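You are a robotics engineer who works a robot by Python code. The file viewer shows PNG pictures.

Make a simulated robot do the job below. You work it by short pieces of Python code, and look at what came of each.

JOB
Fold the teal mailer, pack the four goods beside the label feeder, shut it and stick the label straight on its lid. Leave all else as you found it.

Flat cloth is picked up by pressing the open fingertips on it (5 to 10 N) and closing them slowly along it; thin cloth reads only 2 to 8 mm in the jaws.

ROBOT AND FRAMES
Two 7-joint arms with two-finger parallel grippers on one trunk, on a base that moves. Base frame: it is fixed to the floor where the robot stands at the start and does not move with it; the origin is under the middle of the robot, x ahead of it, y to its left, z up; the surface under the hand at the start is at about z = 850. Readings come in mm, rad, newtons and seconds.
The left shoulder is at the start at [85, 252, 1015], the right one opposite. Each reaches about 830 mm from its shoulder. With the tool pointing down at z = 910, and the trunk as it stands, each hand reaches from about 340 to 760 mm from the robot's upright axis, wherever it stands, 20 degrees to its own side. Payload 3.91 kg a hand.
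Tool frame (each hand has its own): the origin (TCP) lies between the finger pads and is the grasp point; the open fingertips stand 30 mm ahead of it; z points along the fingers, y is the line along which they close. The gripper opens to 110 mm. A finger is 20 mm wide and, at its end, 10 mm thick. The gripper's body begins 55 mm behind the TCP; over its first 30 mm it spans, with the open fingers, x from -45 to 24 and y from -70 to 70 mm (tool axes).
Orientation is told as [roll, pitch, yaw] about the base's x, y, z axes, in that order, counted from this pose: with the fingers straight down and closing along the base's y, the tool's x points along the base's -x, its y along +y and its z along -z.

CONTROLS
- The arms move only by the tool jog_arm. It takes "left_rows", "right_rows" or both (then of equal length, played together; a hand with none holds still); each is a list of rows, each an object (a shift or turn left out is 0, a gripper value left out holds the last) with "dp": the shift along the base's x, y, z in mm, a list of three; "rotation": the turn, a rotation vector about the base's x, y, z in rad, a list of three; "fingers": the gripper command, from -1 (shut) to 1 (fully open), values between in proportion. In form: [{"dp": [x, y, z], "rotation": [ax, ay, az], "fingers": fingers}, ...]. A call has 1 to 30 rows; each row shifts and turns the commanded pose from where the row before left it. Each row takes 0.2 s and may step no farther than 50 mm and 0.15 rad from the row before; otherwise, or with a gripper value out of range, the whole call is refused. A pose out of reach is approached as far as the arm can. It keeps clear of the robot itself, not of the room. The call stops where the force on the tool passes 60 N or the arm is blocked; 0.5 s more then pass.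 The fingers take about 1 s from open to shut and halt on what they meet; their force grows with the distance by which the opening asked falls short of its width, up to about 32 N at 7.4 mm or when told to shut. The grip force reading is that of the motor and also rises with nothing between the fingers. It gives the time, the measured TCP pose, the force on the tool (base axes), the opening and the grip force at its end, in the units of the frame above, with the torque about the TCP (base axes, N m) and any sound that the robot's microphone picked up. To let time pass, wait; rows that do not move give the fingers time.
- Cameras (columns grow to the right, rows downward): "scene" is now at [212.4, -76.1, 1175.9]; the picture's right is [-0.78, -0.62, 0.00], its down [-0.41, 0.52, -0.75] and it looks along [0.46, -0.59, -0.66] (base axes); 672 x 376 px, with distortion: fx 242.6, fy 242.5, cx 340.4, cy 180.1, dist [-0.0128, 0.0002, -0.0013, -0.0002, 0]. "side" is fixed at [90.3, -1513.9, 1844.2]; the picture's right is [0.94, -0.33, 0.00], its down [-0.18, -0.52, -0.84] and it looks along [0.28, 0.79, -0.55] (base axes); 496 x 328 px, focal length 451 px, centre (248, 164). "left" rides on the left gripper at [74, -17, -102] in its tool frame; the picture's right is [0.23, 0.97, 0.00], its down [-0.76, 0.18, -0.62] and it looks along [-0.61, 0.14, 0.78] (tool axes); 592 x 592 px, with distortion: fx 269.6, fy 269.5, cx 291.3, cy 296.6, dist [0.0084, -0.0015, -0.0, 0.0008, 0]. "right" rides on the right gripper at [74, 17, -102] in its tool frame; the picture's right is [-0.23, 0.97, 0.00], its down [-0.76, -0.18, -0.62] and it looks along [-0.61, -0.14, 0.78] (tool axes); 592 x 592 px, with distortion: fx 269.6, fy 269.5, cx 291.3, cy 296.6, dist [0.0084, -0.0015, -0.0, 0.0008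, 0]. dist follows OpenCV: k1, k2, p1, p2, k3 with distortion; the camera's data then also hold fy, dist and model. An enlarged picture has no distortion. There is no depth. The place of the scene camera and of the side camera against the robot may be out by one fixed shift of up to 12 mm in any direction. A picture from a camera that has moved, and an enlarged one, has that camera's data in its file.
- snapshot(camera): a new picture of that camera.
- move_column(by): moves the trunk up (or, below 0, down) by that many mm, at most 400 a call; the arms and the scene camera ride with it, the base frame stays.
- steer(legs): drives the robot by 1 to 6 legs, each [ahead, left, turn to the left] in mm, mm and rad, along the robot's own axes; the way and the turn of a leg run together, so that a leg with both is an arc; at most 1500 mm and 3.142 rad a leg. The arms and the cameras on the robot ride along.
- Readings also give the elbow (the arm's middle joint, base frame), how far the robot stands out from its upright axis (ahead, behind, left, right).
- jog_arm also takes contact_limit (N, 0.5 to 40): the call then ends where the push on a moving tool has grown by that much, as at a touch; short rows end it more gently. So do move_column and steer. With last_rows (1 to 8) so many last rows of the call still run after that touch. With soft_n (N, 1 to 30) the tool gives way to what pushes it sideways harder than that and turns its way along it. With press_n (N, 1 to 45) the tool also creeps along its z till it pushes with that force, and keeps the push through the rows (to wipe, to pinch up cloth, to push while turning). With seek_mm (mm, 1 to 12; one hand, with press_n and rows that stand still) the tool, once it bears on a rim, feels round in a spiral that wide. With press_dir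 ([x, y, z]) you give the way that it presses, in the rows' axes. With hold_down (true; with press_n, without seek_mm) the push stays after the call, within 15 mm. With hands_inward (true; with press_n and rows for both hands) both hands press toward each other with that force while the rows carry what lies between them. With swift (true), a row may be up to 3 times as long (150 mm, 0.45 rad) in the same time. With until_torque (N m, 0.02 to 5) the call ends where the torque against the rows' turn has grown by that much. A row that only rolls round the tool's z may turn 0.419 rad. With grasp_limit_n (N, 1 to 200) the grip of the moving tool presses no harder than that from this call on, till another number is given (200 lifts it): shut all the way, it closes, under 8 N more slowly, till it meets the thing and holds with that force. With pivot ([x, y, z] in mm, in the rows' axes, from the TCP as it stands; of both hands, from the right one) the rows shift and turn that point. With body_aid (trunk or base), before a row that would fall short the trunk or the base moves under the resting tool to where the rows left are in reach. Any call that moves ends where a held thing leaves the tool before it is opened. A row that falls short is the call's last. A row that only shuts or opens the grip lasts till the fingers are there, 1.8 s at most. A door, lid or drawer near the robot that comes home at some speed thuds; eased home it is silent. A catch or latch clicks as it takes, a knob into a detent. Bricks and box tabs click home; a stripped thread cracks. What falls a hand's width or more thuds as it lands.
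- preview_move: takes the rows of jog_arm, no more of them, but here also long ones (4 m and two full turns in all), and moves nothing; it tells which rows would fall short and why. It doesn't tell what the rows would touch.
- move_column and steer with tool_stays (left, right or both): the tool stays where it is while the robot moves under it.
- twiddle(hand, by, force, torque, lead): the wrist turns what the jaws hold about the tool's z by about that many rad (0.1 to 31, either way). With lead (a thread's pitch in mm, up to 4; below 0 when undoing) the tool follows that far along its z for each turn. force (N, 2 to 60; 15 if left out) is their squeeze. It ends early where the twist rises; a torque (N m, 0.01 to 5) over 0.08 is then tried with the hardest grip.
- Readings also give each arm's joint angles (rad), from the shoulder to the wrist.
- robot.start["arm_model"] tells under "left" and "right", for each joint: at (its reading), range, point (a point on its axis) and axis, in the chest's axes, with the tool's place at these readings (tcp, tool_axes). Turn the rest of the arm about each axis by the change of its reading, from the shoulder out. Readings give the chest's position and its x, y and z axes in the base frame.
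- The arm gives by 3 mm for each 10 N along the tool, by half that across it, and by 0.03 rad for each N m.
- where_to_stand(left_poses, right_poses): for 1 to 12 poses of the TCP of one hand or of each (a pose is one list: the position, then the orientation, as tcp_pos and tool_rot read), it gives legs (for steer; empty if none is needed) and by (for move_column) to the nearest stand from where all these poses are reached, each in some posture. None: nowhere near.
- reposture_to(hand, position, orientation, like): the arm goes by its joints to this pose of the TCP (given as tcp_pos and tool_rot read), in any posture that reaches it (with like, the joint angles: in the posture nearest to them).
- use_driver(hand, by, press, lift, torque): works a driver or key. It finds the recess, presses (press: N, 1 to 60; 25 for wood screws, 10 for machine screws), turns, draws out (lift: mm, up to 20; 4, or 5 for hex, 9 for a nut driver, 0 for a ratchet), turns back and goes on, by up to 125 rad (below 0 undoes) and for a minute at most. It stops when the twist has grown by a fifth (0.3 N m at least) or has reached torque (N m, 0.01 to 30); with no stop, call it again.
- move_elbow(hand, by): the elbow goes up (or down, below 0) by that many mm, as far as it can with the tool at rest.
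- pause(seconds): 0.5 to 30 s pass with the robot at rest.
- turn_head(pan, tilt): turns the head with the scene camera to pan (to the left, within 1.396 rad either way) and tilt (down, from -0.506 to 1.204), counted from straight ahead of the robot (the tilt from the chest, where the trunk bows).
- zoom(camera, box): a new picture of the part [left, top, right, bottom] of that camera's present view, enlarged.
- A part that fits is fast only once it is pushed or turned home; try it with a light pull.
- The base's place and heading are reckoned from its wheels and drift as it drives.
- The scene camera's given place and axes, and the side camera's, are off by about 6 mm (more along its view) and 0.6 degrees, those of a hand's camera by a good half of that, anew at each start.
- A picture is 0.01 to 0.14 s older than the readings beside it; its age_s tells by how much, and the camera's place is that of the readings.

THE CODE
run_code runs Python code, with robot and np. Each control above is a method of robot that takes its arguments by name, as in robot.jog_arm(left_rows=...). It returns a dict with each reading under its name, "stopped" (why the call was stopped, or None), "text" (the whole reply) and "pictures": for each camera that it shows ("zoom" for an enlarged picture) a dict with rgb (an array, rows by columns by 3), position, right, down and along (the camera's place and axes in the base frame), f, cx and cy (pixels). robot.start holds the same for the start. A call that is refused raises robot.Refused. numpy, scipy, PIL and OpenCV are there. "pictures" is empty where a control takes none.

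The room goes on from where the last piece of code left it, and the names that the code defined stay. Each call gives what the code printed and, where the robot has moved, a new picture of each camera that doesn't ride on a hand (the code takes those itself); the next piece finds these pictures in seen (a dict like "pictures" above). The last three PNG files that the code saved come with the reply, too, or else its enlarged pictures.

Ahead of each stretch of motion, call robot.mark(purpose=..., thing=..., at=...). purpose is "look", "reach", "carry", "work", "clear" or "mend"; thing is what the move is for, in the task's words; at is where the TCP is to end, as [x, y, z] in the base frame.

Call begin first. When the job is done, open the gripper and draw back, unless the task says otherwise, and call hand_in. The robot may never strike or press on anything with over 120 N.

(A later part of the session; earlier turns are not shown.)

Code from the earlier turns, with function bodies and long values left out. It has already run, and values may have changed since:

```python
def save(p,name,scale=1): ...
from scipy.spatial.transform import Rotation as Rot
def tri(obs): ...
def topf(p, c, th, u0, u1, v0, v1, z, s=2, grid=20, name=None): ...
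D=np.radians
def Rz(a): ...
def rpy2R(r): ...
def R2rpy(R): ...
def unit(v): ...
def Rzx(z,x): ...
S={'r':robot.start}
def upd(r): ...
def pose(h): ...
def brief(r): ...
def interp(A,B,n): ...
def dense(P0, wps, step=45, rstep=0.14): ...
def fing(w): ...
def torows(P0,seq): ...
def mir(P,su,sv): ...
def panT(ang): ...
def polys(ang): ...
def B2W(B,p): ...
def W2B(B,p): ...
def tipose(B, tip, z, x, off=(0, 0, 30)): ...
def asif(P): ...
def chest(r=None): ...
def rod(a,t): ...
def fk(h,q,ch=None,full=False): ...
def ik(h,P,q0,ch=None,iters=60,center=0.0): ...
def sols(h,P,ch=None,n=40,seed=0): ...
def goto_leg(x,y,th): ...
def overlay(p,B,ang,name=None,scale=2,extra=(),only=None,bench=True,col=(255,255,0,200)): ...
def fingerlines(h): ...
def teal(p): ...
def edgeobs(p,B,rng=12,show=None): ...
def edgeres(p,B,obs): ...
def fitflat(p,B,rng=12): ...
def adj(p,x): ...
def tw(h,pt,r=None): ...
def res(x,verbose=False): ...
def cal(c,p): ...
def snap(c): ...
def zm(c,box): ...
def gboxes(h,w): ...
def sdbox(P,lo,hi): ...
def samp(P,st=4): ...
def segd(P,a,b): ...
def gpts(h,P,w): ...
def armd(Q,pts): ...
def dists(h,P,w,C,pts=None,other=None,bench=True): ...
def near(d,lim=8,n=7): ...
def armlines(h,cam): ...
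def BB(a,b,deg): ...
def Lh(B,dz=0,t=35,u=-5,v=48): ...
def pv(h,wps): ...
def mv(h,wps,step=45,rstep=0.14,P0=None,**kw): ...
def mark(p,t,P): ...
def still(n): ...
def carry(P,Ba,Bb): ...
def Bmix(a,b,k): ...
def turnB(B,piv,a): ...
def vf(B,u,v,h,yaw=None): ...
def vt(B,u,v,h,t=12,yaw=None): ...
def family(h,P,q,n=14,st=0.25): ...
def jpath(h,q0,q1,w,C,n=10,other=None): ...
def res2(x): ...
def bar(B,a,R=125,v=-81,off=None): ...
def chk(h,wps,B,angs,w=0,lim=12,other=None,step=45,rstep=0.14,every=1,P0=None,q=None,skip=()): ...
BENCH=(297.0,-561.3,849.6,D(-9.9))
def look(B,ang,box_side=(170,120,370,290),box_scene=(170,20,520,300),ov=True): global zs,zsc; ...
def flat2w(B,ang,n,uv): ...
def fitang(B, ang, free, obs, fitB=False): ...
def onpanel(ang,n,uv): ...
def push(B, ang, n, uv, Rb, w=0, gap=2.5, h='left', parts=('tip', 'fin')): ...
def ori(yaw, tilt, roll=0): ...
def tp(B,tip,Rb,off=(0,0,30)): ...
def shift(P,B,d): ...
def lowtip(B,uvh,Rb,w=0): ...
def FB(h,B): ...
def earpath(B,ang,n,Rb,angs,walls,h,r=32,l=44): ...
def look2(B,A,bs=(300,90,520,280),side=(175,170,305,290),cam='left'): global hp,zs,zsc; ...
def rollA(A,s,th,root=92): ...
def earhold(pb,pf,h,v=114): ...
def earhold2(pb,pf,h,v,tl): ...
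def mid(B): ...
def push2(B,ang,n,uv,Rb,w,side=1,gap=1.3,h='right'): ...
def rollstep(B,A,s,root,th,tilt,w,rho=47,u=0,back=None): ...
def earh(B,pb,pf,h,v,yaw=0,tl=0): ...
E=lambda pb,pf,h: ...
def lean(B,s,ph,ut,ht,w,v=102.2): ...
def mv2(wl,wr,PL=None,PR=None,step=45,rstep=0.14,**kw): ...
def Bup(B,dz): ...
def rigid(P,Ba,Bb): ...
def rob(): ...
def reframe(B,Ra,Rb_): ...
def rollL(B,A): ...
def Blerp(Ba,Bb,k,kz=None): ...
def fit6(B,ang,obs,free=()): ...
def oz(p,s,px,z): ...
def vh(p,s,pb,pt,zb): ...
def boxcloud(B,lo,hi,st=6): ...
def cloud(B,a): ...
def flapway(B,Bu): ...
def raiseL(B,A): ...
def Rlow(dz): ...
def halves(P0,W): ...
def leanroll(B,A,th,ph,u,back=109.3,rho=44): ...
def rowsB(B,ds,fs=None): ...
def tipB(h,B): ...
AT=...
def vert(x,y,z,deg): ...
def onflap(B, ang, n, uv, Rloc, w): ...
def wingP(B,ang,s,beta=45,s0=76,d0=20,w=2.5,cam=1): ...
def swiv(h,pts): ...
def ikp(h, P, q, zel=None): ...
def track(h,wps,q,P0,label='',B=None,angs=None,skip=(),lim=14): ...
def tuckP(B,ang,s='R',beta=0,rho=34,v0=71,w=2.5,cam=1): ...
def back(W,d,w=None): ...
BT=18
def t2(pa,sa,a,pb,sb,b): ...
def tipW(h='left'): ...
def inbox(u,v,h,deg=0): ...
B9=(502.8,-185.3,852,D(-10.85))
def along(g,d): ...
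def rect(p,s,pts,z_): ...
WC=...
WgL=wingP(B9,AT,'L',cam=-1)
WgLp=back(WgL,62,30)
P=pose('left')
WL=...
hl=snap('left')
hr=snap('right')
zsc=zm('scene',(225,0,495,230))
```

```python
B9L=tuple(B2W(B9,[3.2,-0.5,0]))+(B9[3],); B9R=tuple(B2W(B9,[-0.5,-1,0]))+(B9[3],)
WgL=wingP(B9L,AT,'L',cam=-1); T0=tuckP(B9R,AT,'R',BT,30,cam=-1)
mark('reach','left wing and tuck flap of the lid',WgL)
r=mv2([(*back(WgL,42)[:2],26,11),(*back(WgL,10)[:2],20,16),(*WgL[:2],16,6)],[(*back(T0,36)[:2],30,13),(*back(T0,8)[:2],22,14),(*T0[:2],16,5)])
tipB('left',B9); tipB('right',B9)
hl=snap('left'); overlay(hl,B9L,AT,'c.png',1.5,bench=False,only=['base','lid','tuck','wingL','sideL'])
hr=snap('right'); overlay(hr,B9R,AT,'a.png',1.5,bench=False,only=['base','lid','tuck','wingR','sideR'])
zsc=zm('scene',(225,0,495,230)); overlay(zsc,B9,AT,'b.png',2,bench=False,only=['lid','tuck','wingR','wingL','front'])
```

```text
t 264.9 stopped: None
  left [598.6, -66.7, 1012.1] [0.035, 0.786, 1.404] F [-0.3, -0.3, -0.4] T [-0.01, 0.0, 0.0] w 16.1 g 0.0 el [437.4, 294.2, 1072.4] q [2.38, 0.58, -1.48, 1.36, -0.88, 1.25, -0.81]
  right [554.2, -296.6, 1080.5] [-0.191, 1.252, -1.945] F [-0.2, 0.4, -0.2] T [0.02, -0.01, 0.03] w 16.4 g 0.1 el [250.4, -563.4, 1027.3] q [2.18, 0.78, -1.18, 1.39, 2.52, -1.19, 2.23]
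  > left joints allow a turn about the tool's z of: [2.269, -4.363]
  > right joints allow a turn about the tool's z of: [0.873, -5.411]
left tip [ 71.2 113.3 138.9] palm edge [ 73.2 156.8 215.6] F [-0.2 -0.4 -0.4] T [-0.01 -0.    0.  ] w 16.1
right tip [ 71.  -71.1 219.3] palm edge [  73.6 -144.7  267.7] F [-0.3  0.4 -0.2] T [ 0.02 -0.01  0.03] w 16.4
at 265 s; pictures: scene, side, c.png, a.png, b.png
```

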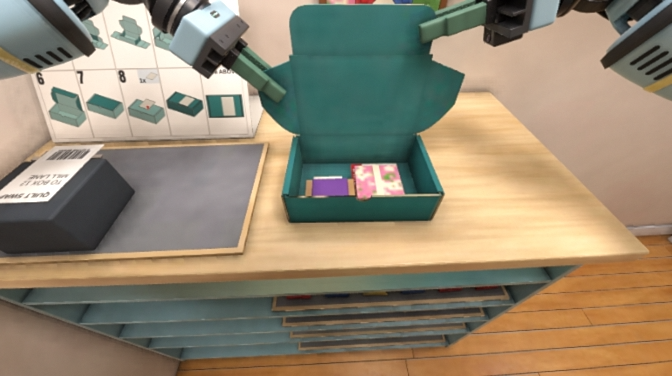

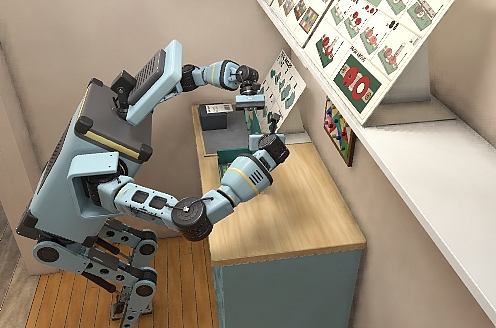

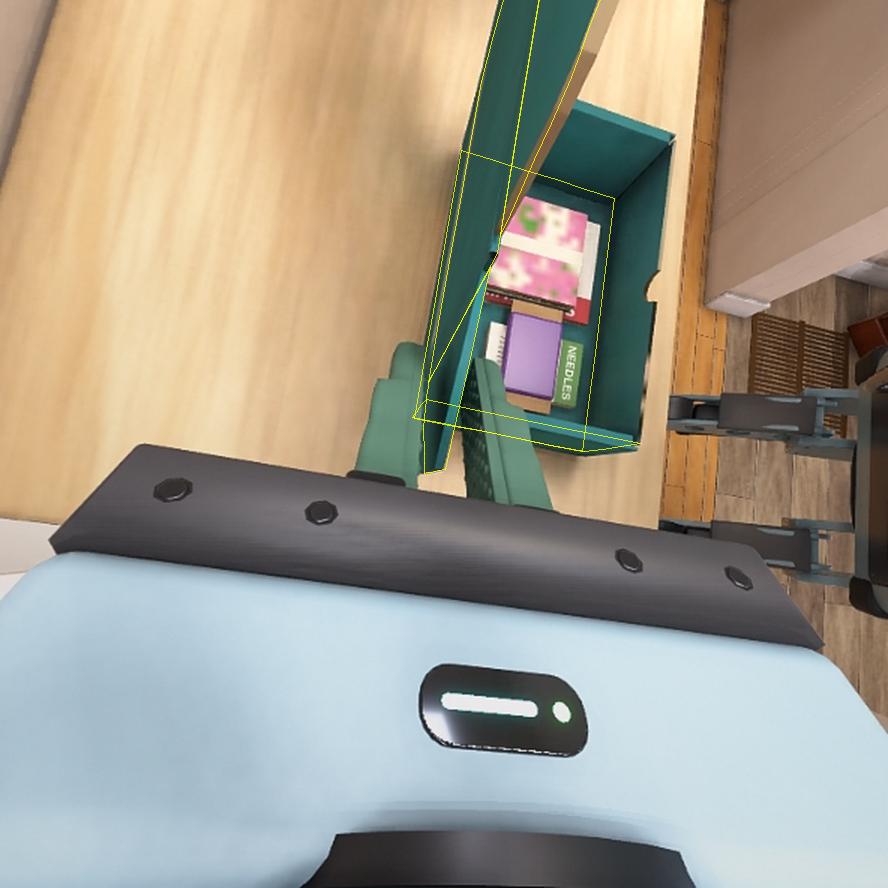

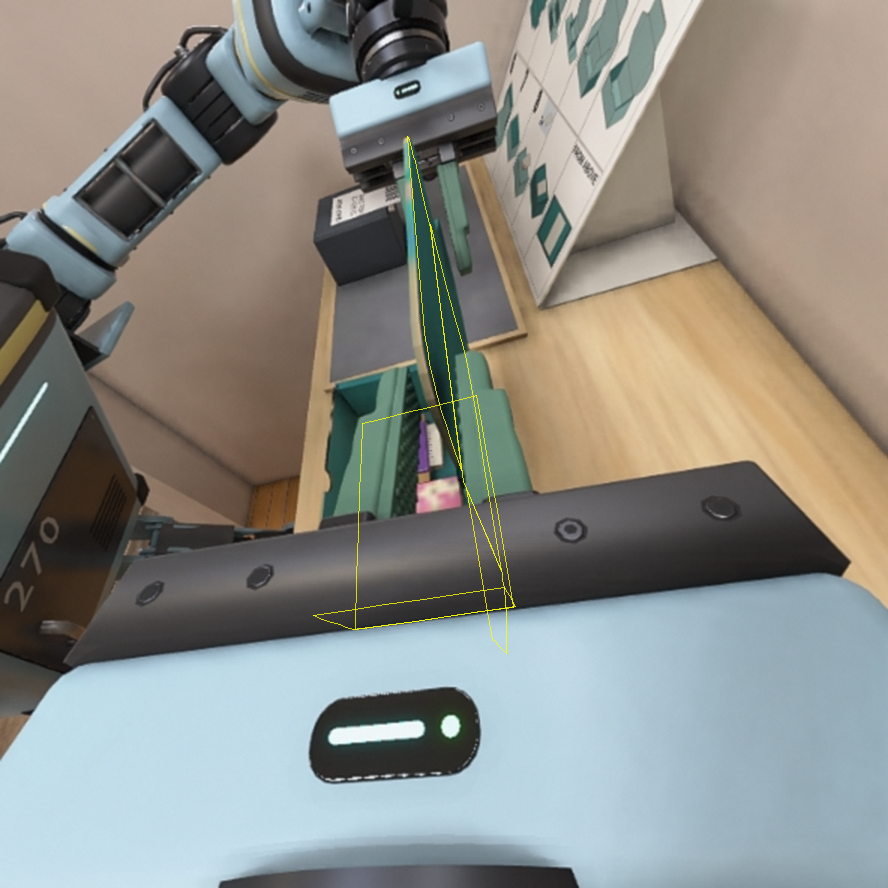

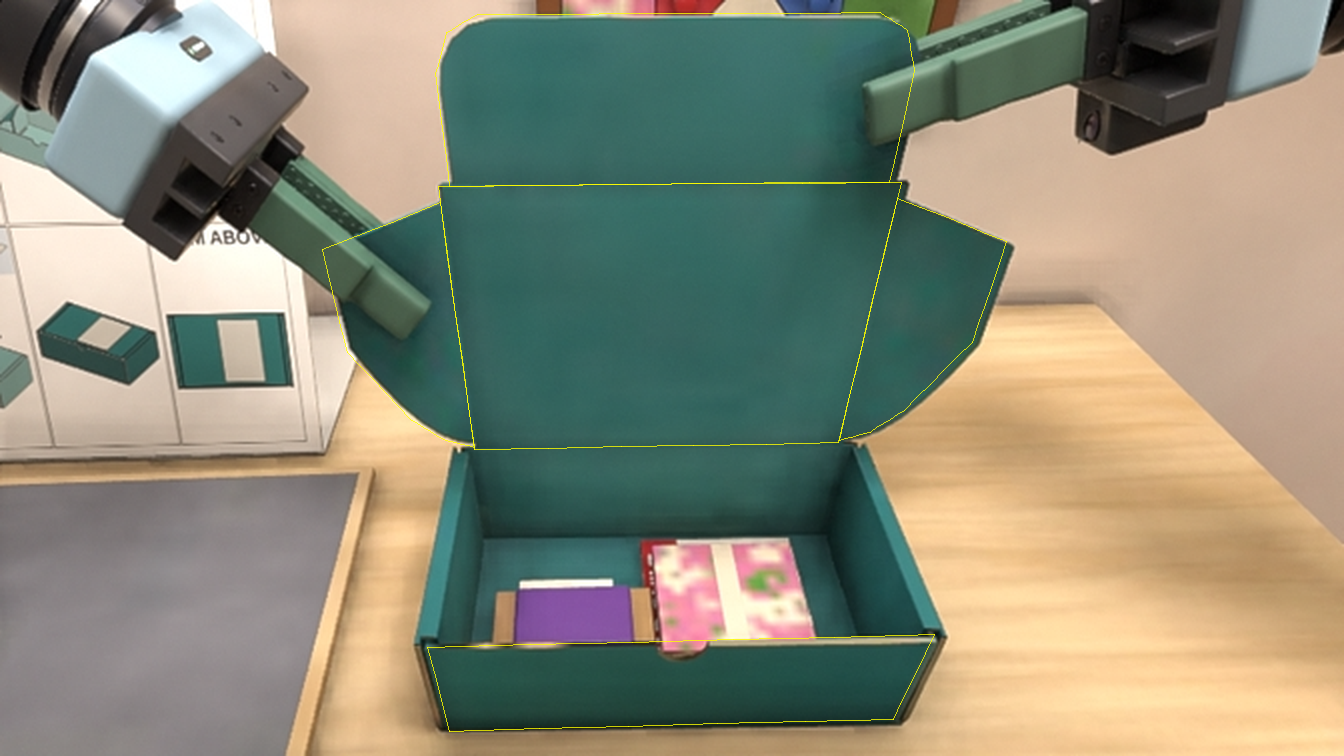

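```python
r=mv2([(*WgL[:2],0)]*3,[(*T0[:2],0)]*3,PL=WgL[:2],PR=T0[:2],grasp_limit_n=200)
print(FB('left',B9),FB('right',B9))
TK=[(*tuckP(B9R,{**AT,'tuck':t},'R',BT,30,cam=-1)[:2],None) for t in [2,7,13,19,25,32,39,46,53,60,67,74,81,88,95,102,108]]
mark('work','tuck flap of the lid',TK[-1])
r=mv('right',TK[:9],P0=T0[:2])
tipB('left',B9); tipB('right',B9)
zsc=zm('scene',(225,0,495,230)); overlay(zsc,B9,{**AT,'tuck':53},'b.png',2,bench=False,only=['lid','tuck','wingR','wingL','front'])
```

```text
t 265.8 stopped: None
  left [598.3, -66.7, 1012.0] [0.031, 0.787, 1.4] F [-1.2, 0.5, -0.1] T [-0.02, -0.02, -0.06] w 2.0 g 32.2 el [437.4, 294.2, 1072.4] q [2.38, 0.58, -1.48, 1.36, -0.88, 1.25, -0.81]
  right [554.6, -296.9, 1080.5] [-0.183, 1.25, -1.946] F [0.9, 0.2, 0.1] T [-0.06, -0.09, -0.3] w 2.3 g 32.6 el [248.7, -565.1, 1025.9] q [2.18, 0.79, -1.18, 1.4, 2.51, -1.18, 2.23]
  > left joints allow a turn about the tool's z of: [2.269, -4.363]
  > right joints allow a turn about the tool's z of: [0.873, -5.411]
[-1.3  0.3 -0.1] [0.8 0.4 0.1]
t 268.0 stopped: None
  left [597.4, -67.1, 1013.7] [0.018, 0.785, 1.386] F [-4.0, -1.3, -0.2] T [-0.03, -0.39, -0.16] w 2.0 g 31.6 el [435.2, 294.9, 1072.4] q [2.38, 0.58, -1.48, 1.36, -0.88, 1.25, -0.81]
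  right [521.4, -290.9, 1067.7] [1.321, 0.636, -0.602] F [4.3, 2.3, 0.2] T [0.03, 0.16, -0.59] w 2.3 g 31.7 el [195.1, -598.9, 983.9] q [1.97, 0.98, -1.01, 1.82, 2.27, -0.77, 1.55]
  > right joints allow a turn about the tool's z of: [1.92, -4.712]
left tip [ 70.2 112.7 140.5] palm edge [ 71.5 156.1 217.2] F [-3.7 -2.  -0.2] T [ 0.04 -0.39 -0.16] w 2.0
right tip [ 45.8 -71.8 209.7] palm edge [   6.9 -144.7  240.6] F [3.8 3.1 0.2] T [-0.    0.16 -0.59] w 2.3
at 268 s; pictures: scene, side, b.png
```

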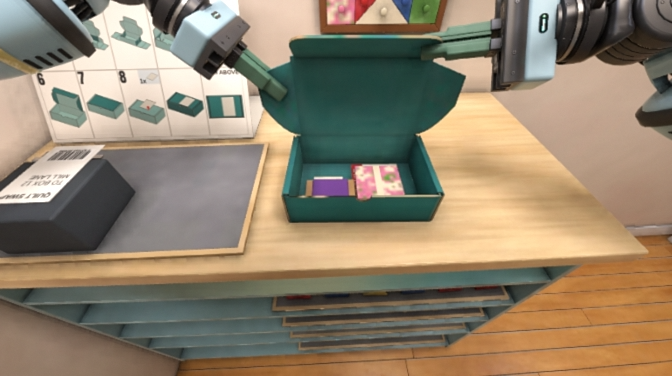

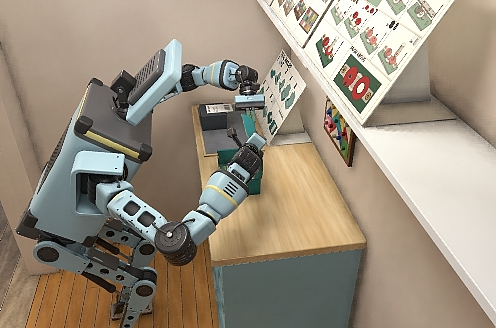

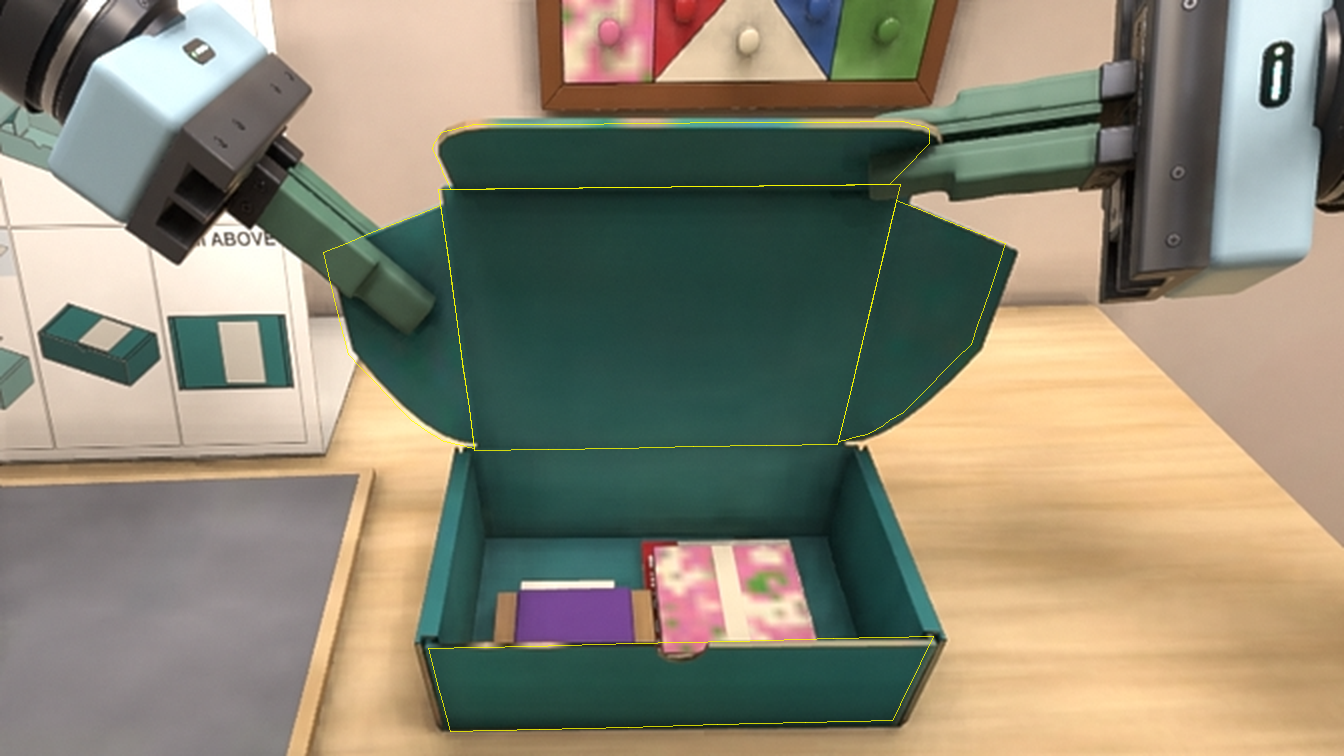

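```python
r=mv('right',TK[9:],P0=TK[8][:2])
tipB('left',B9); tipB('right',B9); print(W2B(BENCH,S['r']['right_elbow']).round(0))
zsc=zm('scene',(225,0,495,230)); overlay(zsc,B9,{**AT,'tuck':108},'b.png',2,bench=False,only=['lid','tuck','wingR','wingL','front'])
hr=snap('right'); overlay(hr,B9R,{**AT,'tuck':108},'a.png',1.5,bench=False,only=['base','lid','tuck','wingR','sideR'])
```

```text
t 270.1 stopped: None
  left [597.7, -67.5, 1013.2] [0.019, 0.787, 1.387] F [-3.6, -4.0, -0.1] T [-0.09, -0.48, -0.16] w 2.1 g 32.4 el [434.8, 292.2, 1074.0] q [2.38, 0.58, -1.48, 1.36, -0.88, 1.24, -0.81]
  right [514.3, -289.3, 1033.7] [1.665, -0.276, -0.533] F [5.6, 2.9, 4.7] T [0.0, 0.0, -0.3] w 2.3 g 32.3 el [172.6, -588.8, 893.5] q [1.49, 0.91, -0.65, 1.93, 2.28, -0.58, 0.43]
  > right joints allow a turn about the tool's z of: [2.967, -3.665]
left tip [ 70.6 112.3 140. ] palm edge [ 71.9 155.9 216.7] F [-2.8 -4.6 -0.1] T [ 0.   -0.49 -0.16] w 2.1
right tip [ 40.2 -71.6 184.4] palm edge [  -7.5 -144.4  170.3] F [5.  3.9 4.7] T [ 0.   0.  -0.3] w 2.3
[-118.  -48.   44.]
at 270 s; pictures: scene, side, b.png, a.png
```

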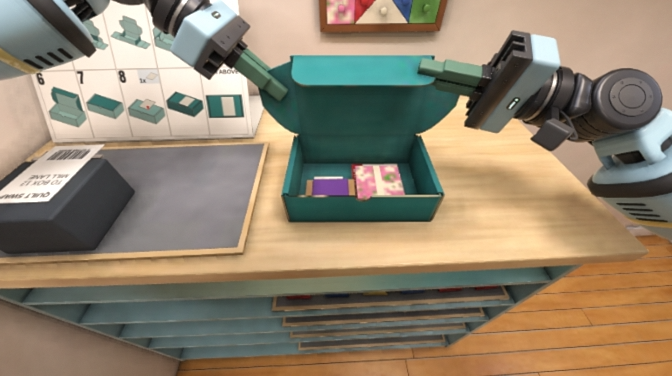

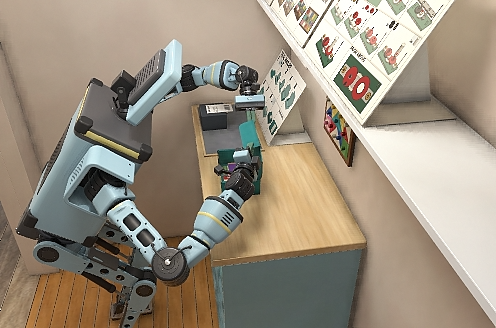

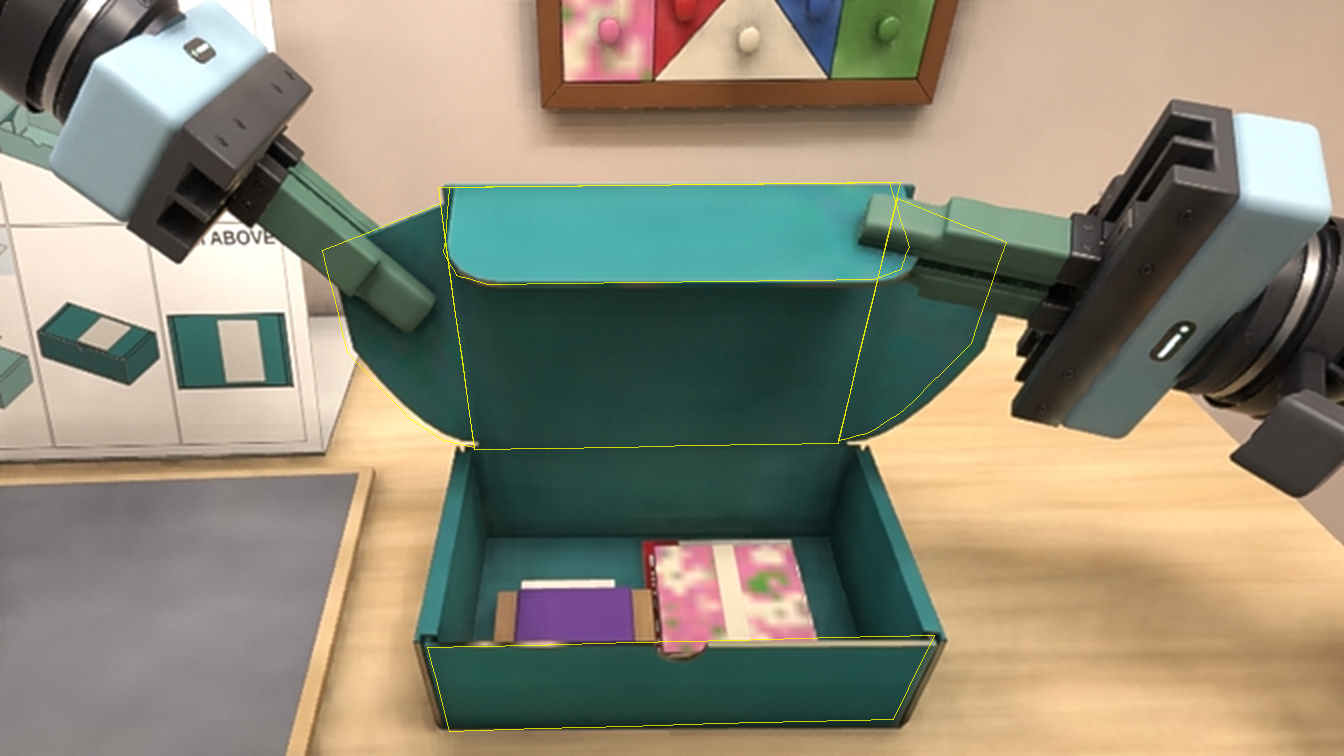

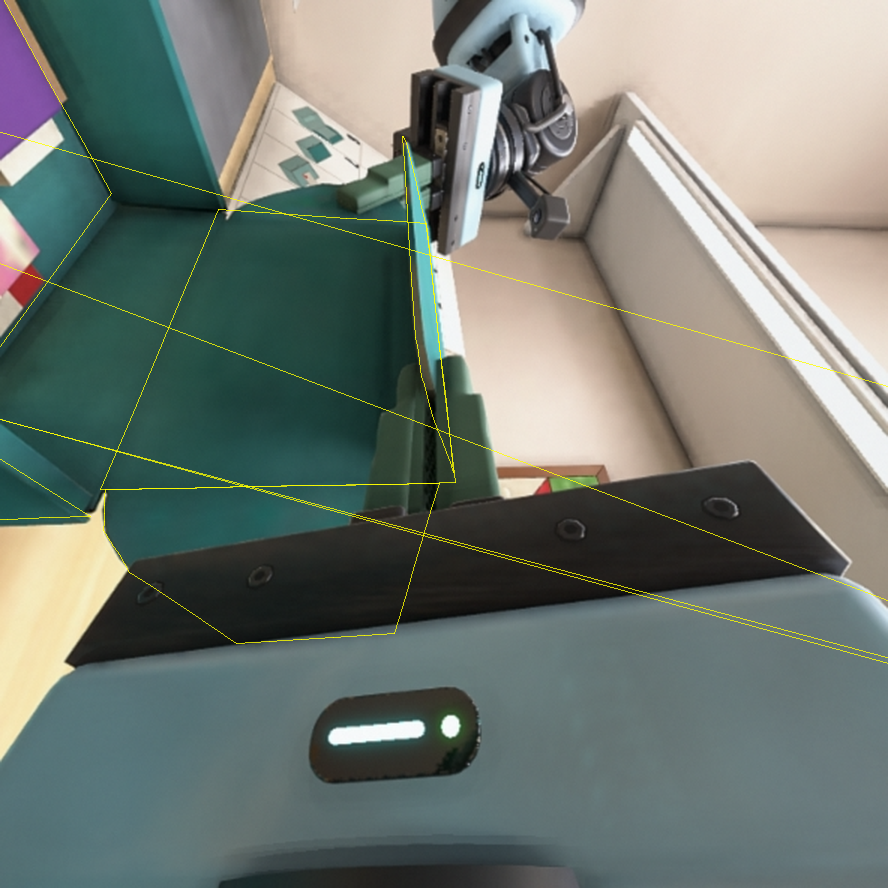

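```python
B9R=tuple(B2W(B9,[0,-2,0]))+(B9[3],)
AK={**AT,'tuck':50}
WgR=wingP(B9R,AK,'R'); WgRp=back(WgR,60,30)
Tb=back((*TK[-1][:2],14),42,16)
m1=interp(Tb,WgRp,2)[0]; m1=(m1[0]+Rz(B9[3])@[-8,-14,6],m1[1],26)
WR=[(*TK[-1][:2],14),(*TK[-1][:2],14),(*Tb,12),m1,WgRp]
print(np.degrees(Rot.from_matrix(WgR[1]@TK[-1][1].T).magnitude()))
chk('right',[w_[:3] for w_ in WR[2:]],B9R,AK,w=14,lim=22,every=2,other=('left',pose('left'),2))
track('right',[w_[:3] for w_ in WR[2:]]+[WgR],np.array(S['r']['right_joint angles']),pose('right'),'R'); print(len(dense(TK[-1],WR))); print(pv('right',WR[2:]+[WgR]))
```

```text
92.77138093216429
1 [  29. -110.  177.] q [1.4, 1.0, -0.5, 1.9, 2.4, -0.7, 0.3]  
2 [  30. -115.  179.] q [1.4, 1.0, -0.5, 1.9, 2.4, -0.8, 0.2]  
4 [  32. -126.  182.] q [1.5, 0.9, -0.5, 1.7, 2.3, -1.1, 0.1]  tip-/wingR:17 fin-/wingR:17
6 [  35. -138.  184.] q [1.7, 0.9, -0.6, 1.6, 2.3, -1.3, -0.1]  tip-/wingR:13
7 [  37. -144.  185.] q [1.7, 0.8, -0.6, 1.5, 2.3, -1.4, -0.2]  tip-/wingR:14
8 [  42. -146.  184.] q [1.8, 0.8, -0.6, 1.5, 2.2, -1.5, -0.3]  tip-/wingR:9
10 [  52. -150.  182.] q [1.9, 0.7, -0.7, 1.4, 2.1, -1.7, -0.5]  tip-/wingR:9
12 [  64. -156.  181.] q [2.0, 0.7, -0.7, 1.3, 2.0, -1.8, -0.7]  tip-/wingR:16
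13 [  70. -158.  180.] q [2.1, 0.7, -0.7, 1.3, 1.9, -1.8, -0.8]  
R 0 q [1.4, 1.0, -0.5, 1.9, 2.4, -0.7, 0.3] sw 60 el [-146.  -63.   39.]  
R 1 q [1.7, 0.8, -0.6, 1.5, 2.3, -1.4, -0.2] sw 50 el [-78. -31.  85.]  
R 2 q [2.1, 0.7, -0.7, 1.3, 1.9, -1.8, -0.8] sw 49 el [-28.  13. 152.]  
R 3 q [2.0, 0.6, -0.8, 1.4, 1.9, -1.7, -0.7] sw 52 el [-25.  20. 125.]  
18
every row is in reach
at 270 s; pictures: scene, side
```

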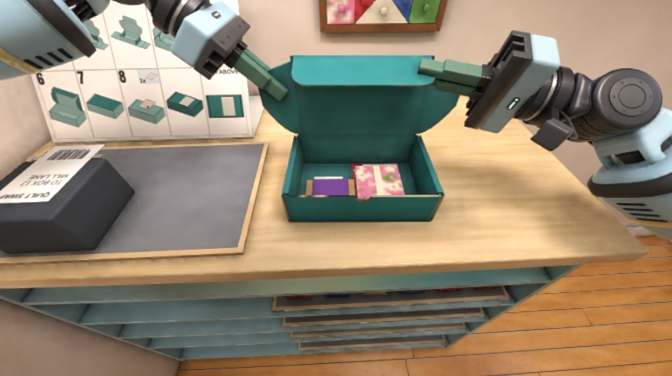

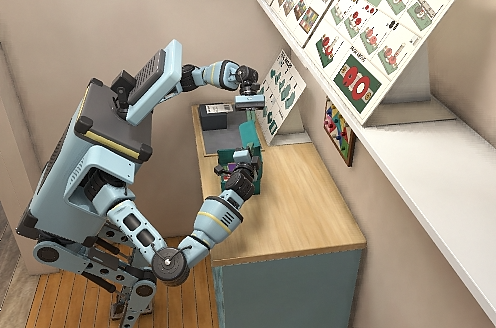

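```python
m1=(m1[0]+Rz(B9[3])@[0,-8,3],m1[1],26); WR[3]=m1
mark('reach','right wing of the lid',WgR)
r=mv('right',WR,P0=TK[-1][:2])
tipB('left',B9); tipB('right',B9); print(W2B(BENCH,S['r']['right_elbow']).round(0))
zsc=zm('scene',(225,0,495,230)); overlay(zsc,B9,AK,'b.png',2,bench=False,only=['lid','tuck','wingR','wingL','front'])
hr=snap('right'); overlay(hr,B9R,AK,'a.png',2,bench=False,only=['base','lid','tuck','wingR','sideR'])
hl=snap('left'); overlay(hl,B9L,AK,'c.png',1.5,bench=False,only=['base','lid','tuck','wingL','sideL'])
```

```text
t 275.5 stopped: None
  left [598.6, -67.4, 1012.5] [0.042, 0.784, 1.41] F [-0.2, 0.1, 0.1] T [-0.03, -0.02, 0.02] w 1.8 g 32.0 el [434.8, 292.2, 1074.0] q [2.38, 0.58, -1.48, 1.35, -0.88, 1.26, -0.8]
  right [536.3, -375.7, 1053.4] [0.037, -0.79, 1.354] F [1.0, 0.6, 0.2] T [-0.01, 0.01, -0.01] w 29.8 g 0.2 el [271.9, -544.0, 1000.4] q [2.05, 0.67, -0.7, 1.28, 1.9, -1.81, -0.77]
  > right joints allow a turn about the tool's z of: [3.84, -2.269]
left tip [ 71.2 112.6 139.3] palm edge [ 73.6 156.  216. ] F [-0.2  0.1  0.1] T [-0.03 -0.03  0.02] w 1.8
right tip [  68.2 -159.4  180.3] palm edge [  69.3 -236.3  223.4] F [0.9 0.8 0.2] T [-0.01  0.01 -0.01] w 29.8
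[-28.  13. 151.]
at 276 s; pictures: scene, side, b.png, a.png, c.png
```

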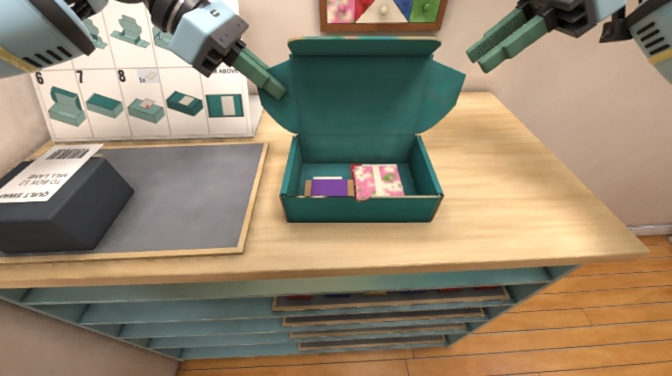

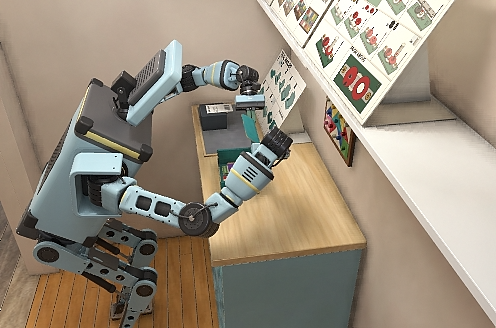

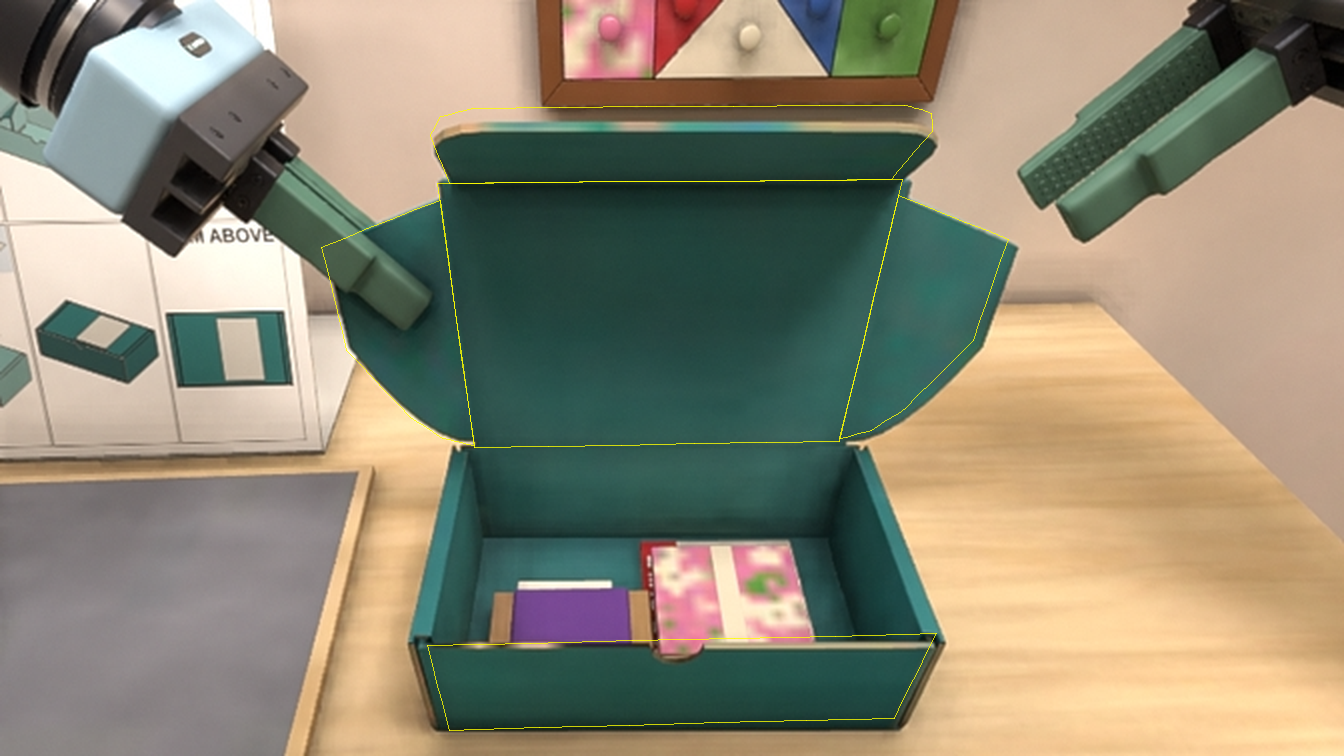

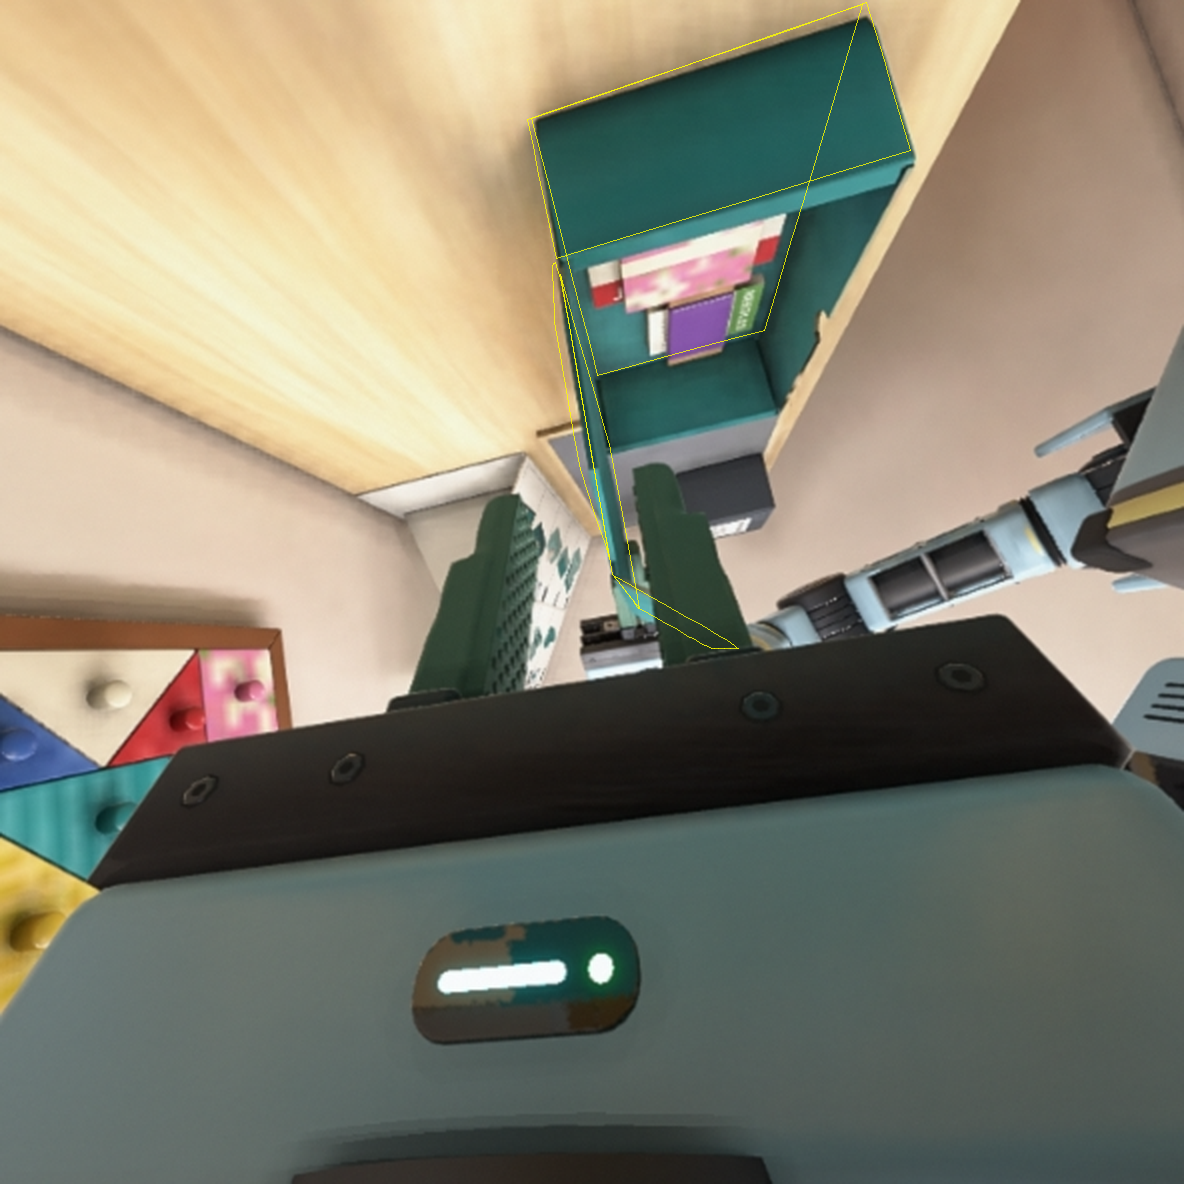

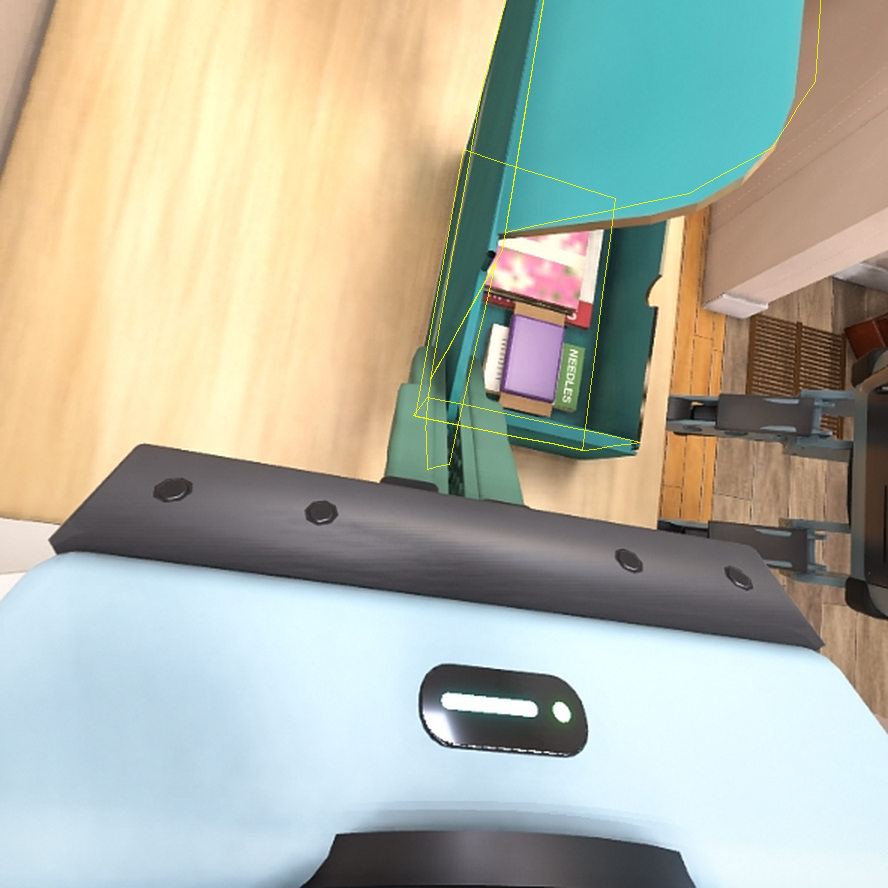

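```python
obs=[(zsc,2,'wingR',(231.3,-149),(1017,247)),(zsc,2,'wingL',(231.3,149),(324,247)),(zsc,2,'lid',(256,-95.8),(908,181)),(zsc,2,'lid',(256,95.8),(441,183)),
(zsc,2,'sideL',(-66.8,169.4),(413,641)),(zsc,2,'sideR',(-66.8,-169.4),(941,642)),(zsc,2,'sideL',(-66.8,106),(438,728)),(zsc,2,'sideR',(-66.8,-106),(903,725)),(zsc,2,'tuck',(313.1,73.6),(468,128)),(zsc,2,'tuck',(313.1,-73.6),(908,127)),
(hr,2,'sideR',(66.8,-106),(537,123)),(hr,2,'sideR',(-66.8,-106),(868,20)),(hr,2,'sideR',(-66.8,-169.4),(912,163)),(hr,2,'wingR',(231.3,-149),(614,577)),
(hl,1.5,'sideL',(-66.8,169.4),(640,446)),(hl,1.5,'sideL',(-66.8,106),(583,457)),(hl,1.5,'tuck',(256,91),(499,233)),(hl,1.5,'tuck',(313.1,73.6),(800,85))]
AK2,B10=fitang(B9,{**AT,'tuck':57},['lid','tuck'],obs,fitB=True); print(np.round(B10[:3],1),np.degrees(B10[3]))
overlay(zsc,B10,AK2,'b.png',2,bench=False,only=['lid','tuck','wingR','wingL','front','sideR','sideL'])
for h in('left','right'): tipB(h,B10)
print(W2B(B10,flat2w(mid(B10),AK2,'wingL',(128.2+76,95.8+20))).round(1), mid(B10))
```

```text
{'back': 88.5, 'front': 88, 'lid': -0.4, 'tuck': 56.6, 'eFR': 90, 'eBR': 90, 'eFL': 90, 'eBL': 90, 'sideR': 90, 'stripR': 90, 'inR': 90, 'sideL': 90, 'stripL': 90, 'inL': 90} res 110.0
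[ 503.1 -183.8  852. ] -12.774269216632858
left tip [ 67.5 113.5 139.3] palm edge [ 68.3 156.9 216. ] F [-0.2  0.1  0.1] T [-0.02 -0.03  0.02] w 1.8
right tip [  73.6 -158.5  180.3] palm edge [  77.2 -235.3  223.4] F [0.8 0.8 0.2] T [-0.01  0.01 -0.01] w 29.8
[ 69.5 115.8 137.6] (np.float64(503.08436951583496), np.float64(-183.84142817538682), 850.75, np.float64(-0.22295305736640014))
at 276 s; pictures: b.png
```

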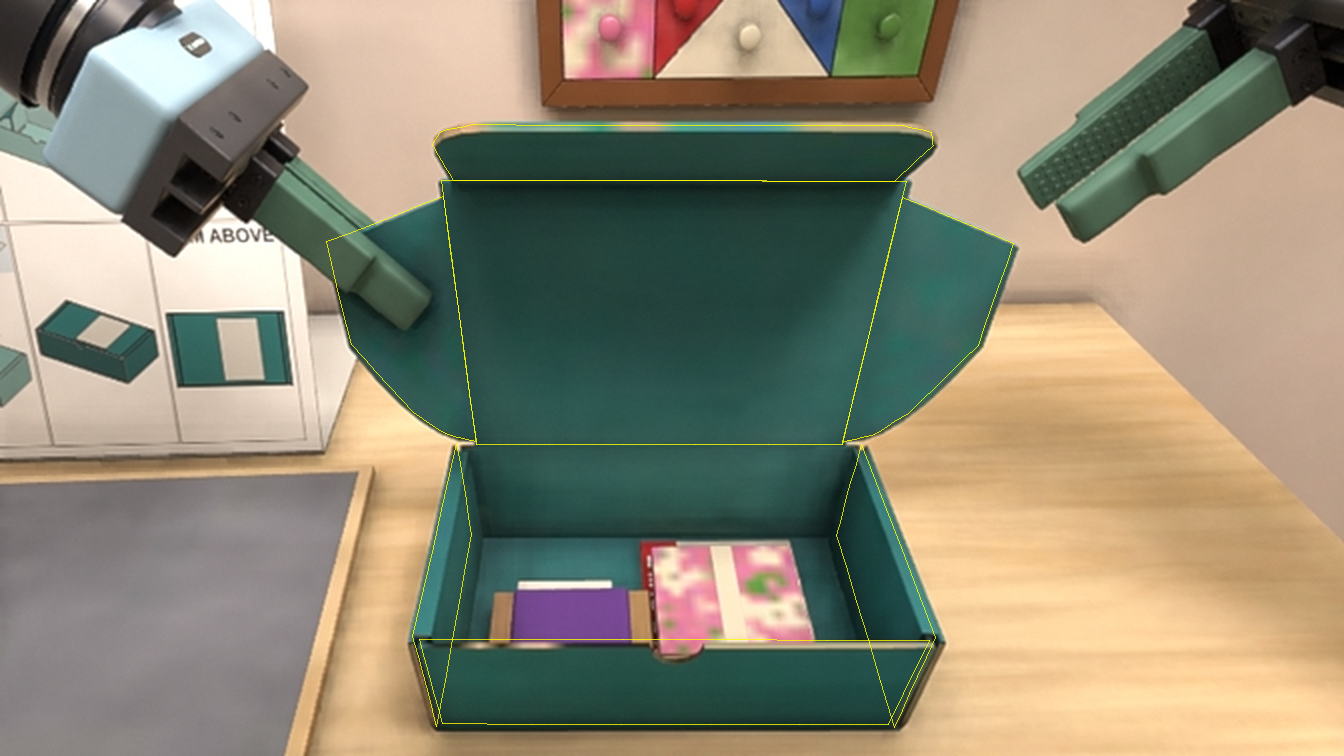

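```python
B10=(502.5,-184.4,852,D(-11.9)); AK={**AT,'tuck':57}
WgR=wingP(B10,AK,'R',s0=76.5,d0=19)
r=mv('right',[(*back(WgR,42)[:2],28,10),(*back(WgR,10)[:2],22,16),(*WgR[:2],16,6)])
hr=snap('right'); overlay(hr,B10,AK,'a.png',1.5,bench=False,only=['base','lid','tuck','wingR','sideR'])
tipB('right',B10)
r=mv('right',[(*WgR[:2],0)]*3,P0=WgR[:2],grasp_limit_n=200)
tipB('left',B10); tipB('right',B10)
zsc=zm('scene',(225,0,495,230)); overlay(zsc,B10,AK,'b.png',2,bench=False,only=['lid','tuck','wingR','wingL','front'],extra=fingerlines('left')+fingerlines('right'))
```

```text
t 277.1 stopped: None
  left [598.7, -67.5, 1012.6] [0.042, 0.784, 1.41] F [-0.3, -0.2, 0.0] T [-0.02, -0.01, 0.01] w 1.8 g 32.6 el [435.2, 293.6, 1072.9] q [2.37, 0.58, -1.48, 1.35, -0.88, 1.25, -0.81]
  right [542.9, -333.9, 1012.3] [0.034, -0.78, 1.335] F [1.7, 0.9, 0.8] T [-0.02, 0.02, -0.04] w 15.7 g 0.1 el [273.4, -536.2, 975.9] q [1.95, 0.65, -0.74, 1.42, 1.86, -1.68, -0.7]
  > right joints allow a turn about the tool's z of: [3.84, -2.269]
right tip [  69.9 -116.8  139. ] palm edge [  70.7 -193.4  182.9] F [1.5 1.2 0.8] T [-0.02  0.02 -0.04] w 15.7
t 278.1 stopped: None
  left [598.6, -67.5, 1012.6] [0.042, 0.784, 1.41] F [-0.4, 0.0, 0.2] T [-0.03, -0.02, -0.04] w 1.8 g 32.2 el [436.5, 295.2, 1072.9] q [2.37, 0.58, -1.48, 1.35, -0.88, 1.25, -0.81]
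  right [542.9, -334.0, 1012.3] [0.037, -0.778, 1.334] F [-0.4, 0.0, 0.0] T [0.01, 0.05, -0.03] w 2.2 g 31.9 el [273.4, -536.2, 975.9] q [1.95, 0.65, -0.74, 1.42, 1.86, -1.68, -0.7]
  > right joints allow a turn about the tool's z of: [3.84, -2.269]
left tip [ 69.7 113.  139.4] palm edge [ 71.2 156.4 216.1] F [-0.4 -0.1  0.2] T [-0.03 -0.03 -0.04] w 1.8
right tip [  69.9 -117.   138.9] palm edge [  70.8 -193.4  183. ] F [-0.4 -0.1  0. ] T [-0.    0.05 -0.03] w 2.2
at 278 s; pictures: scene, side, a.png, b.png
```

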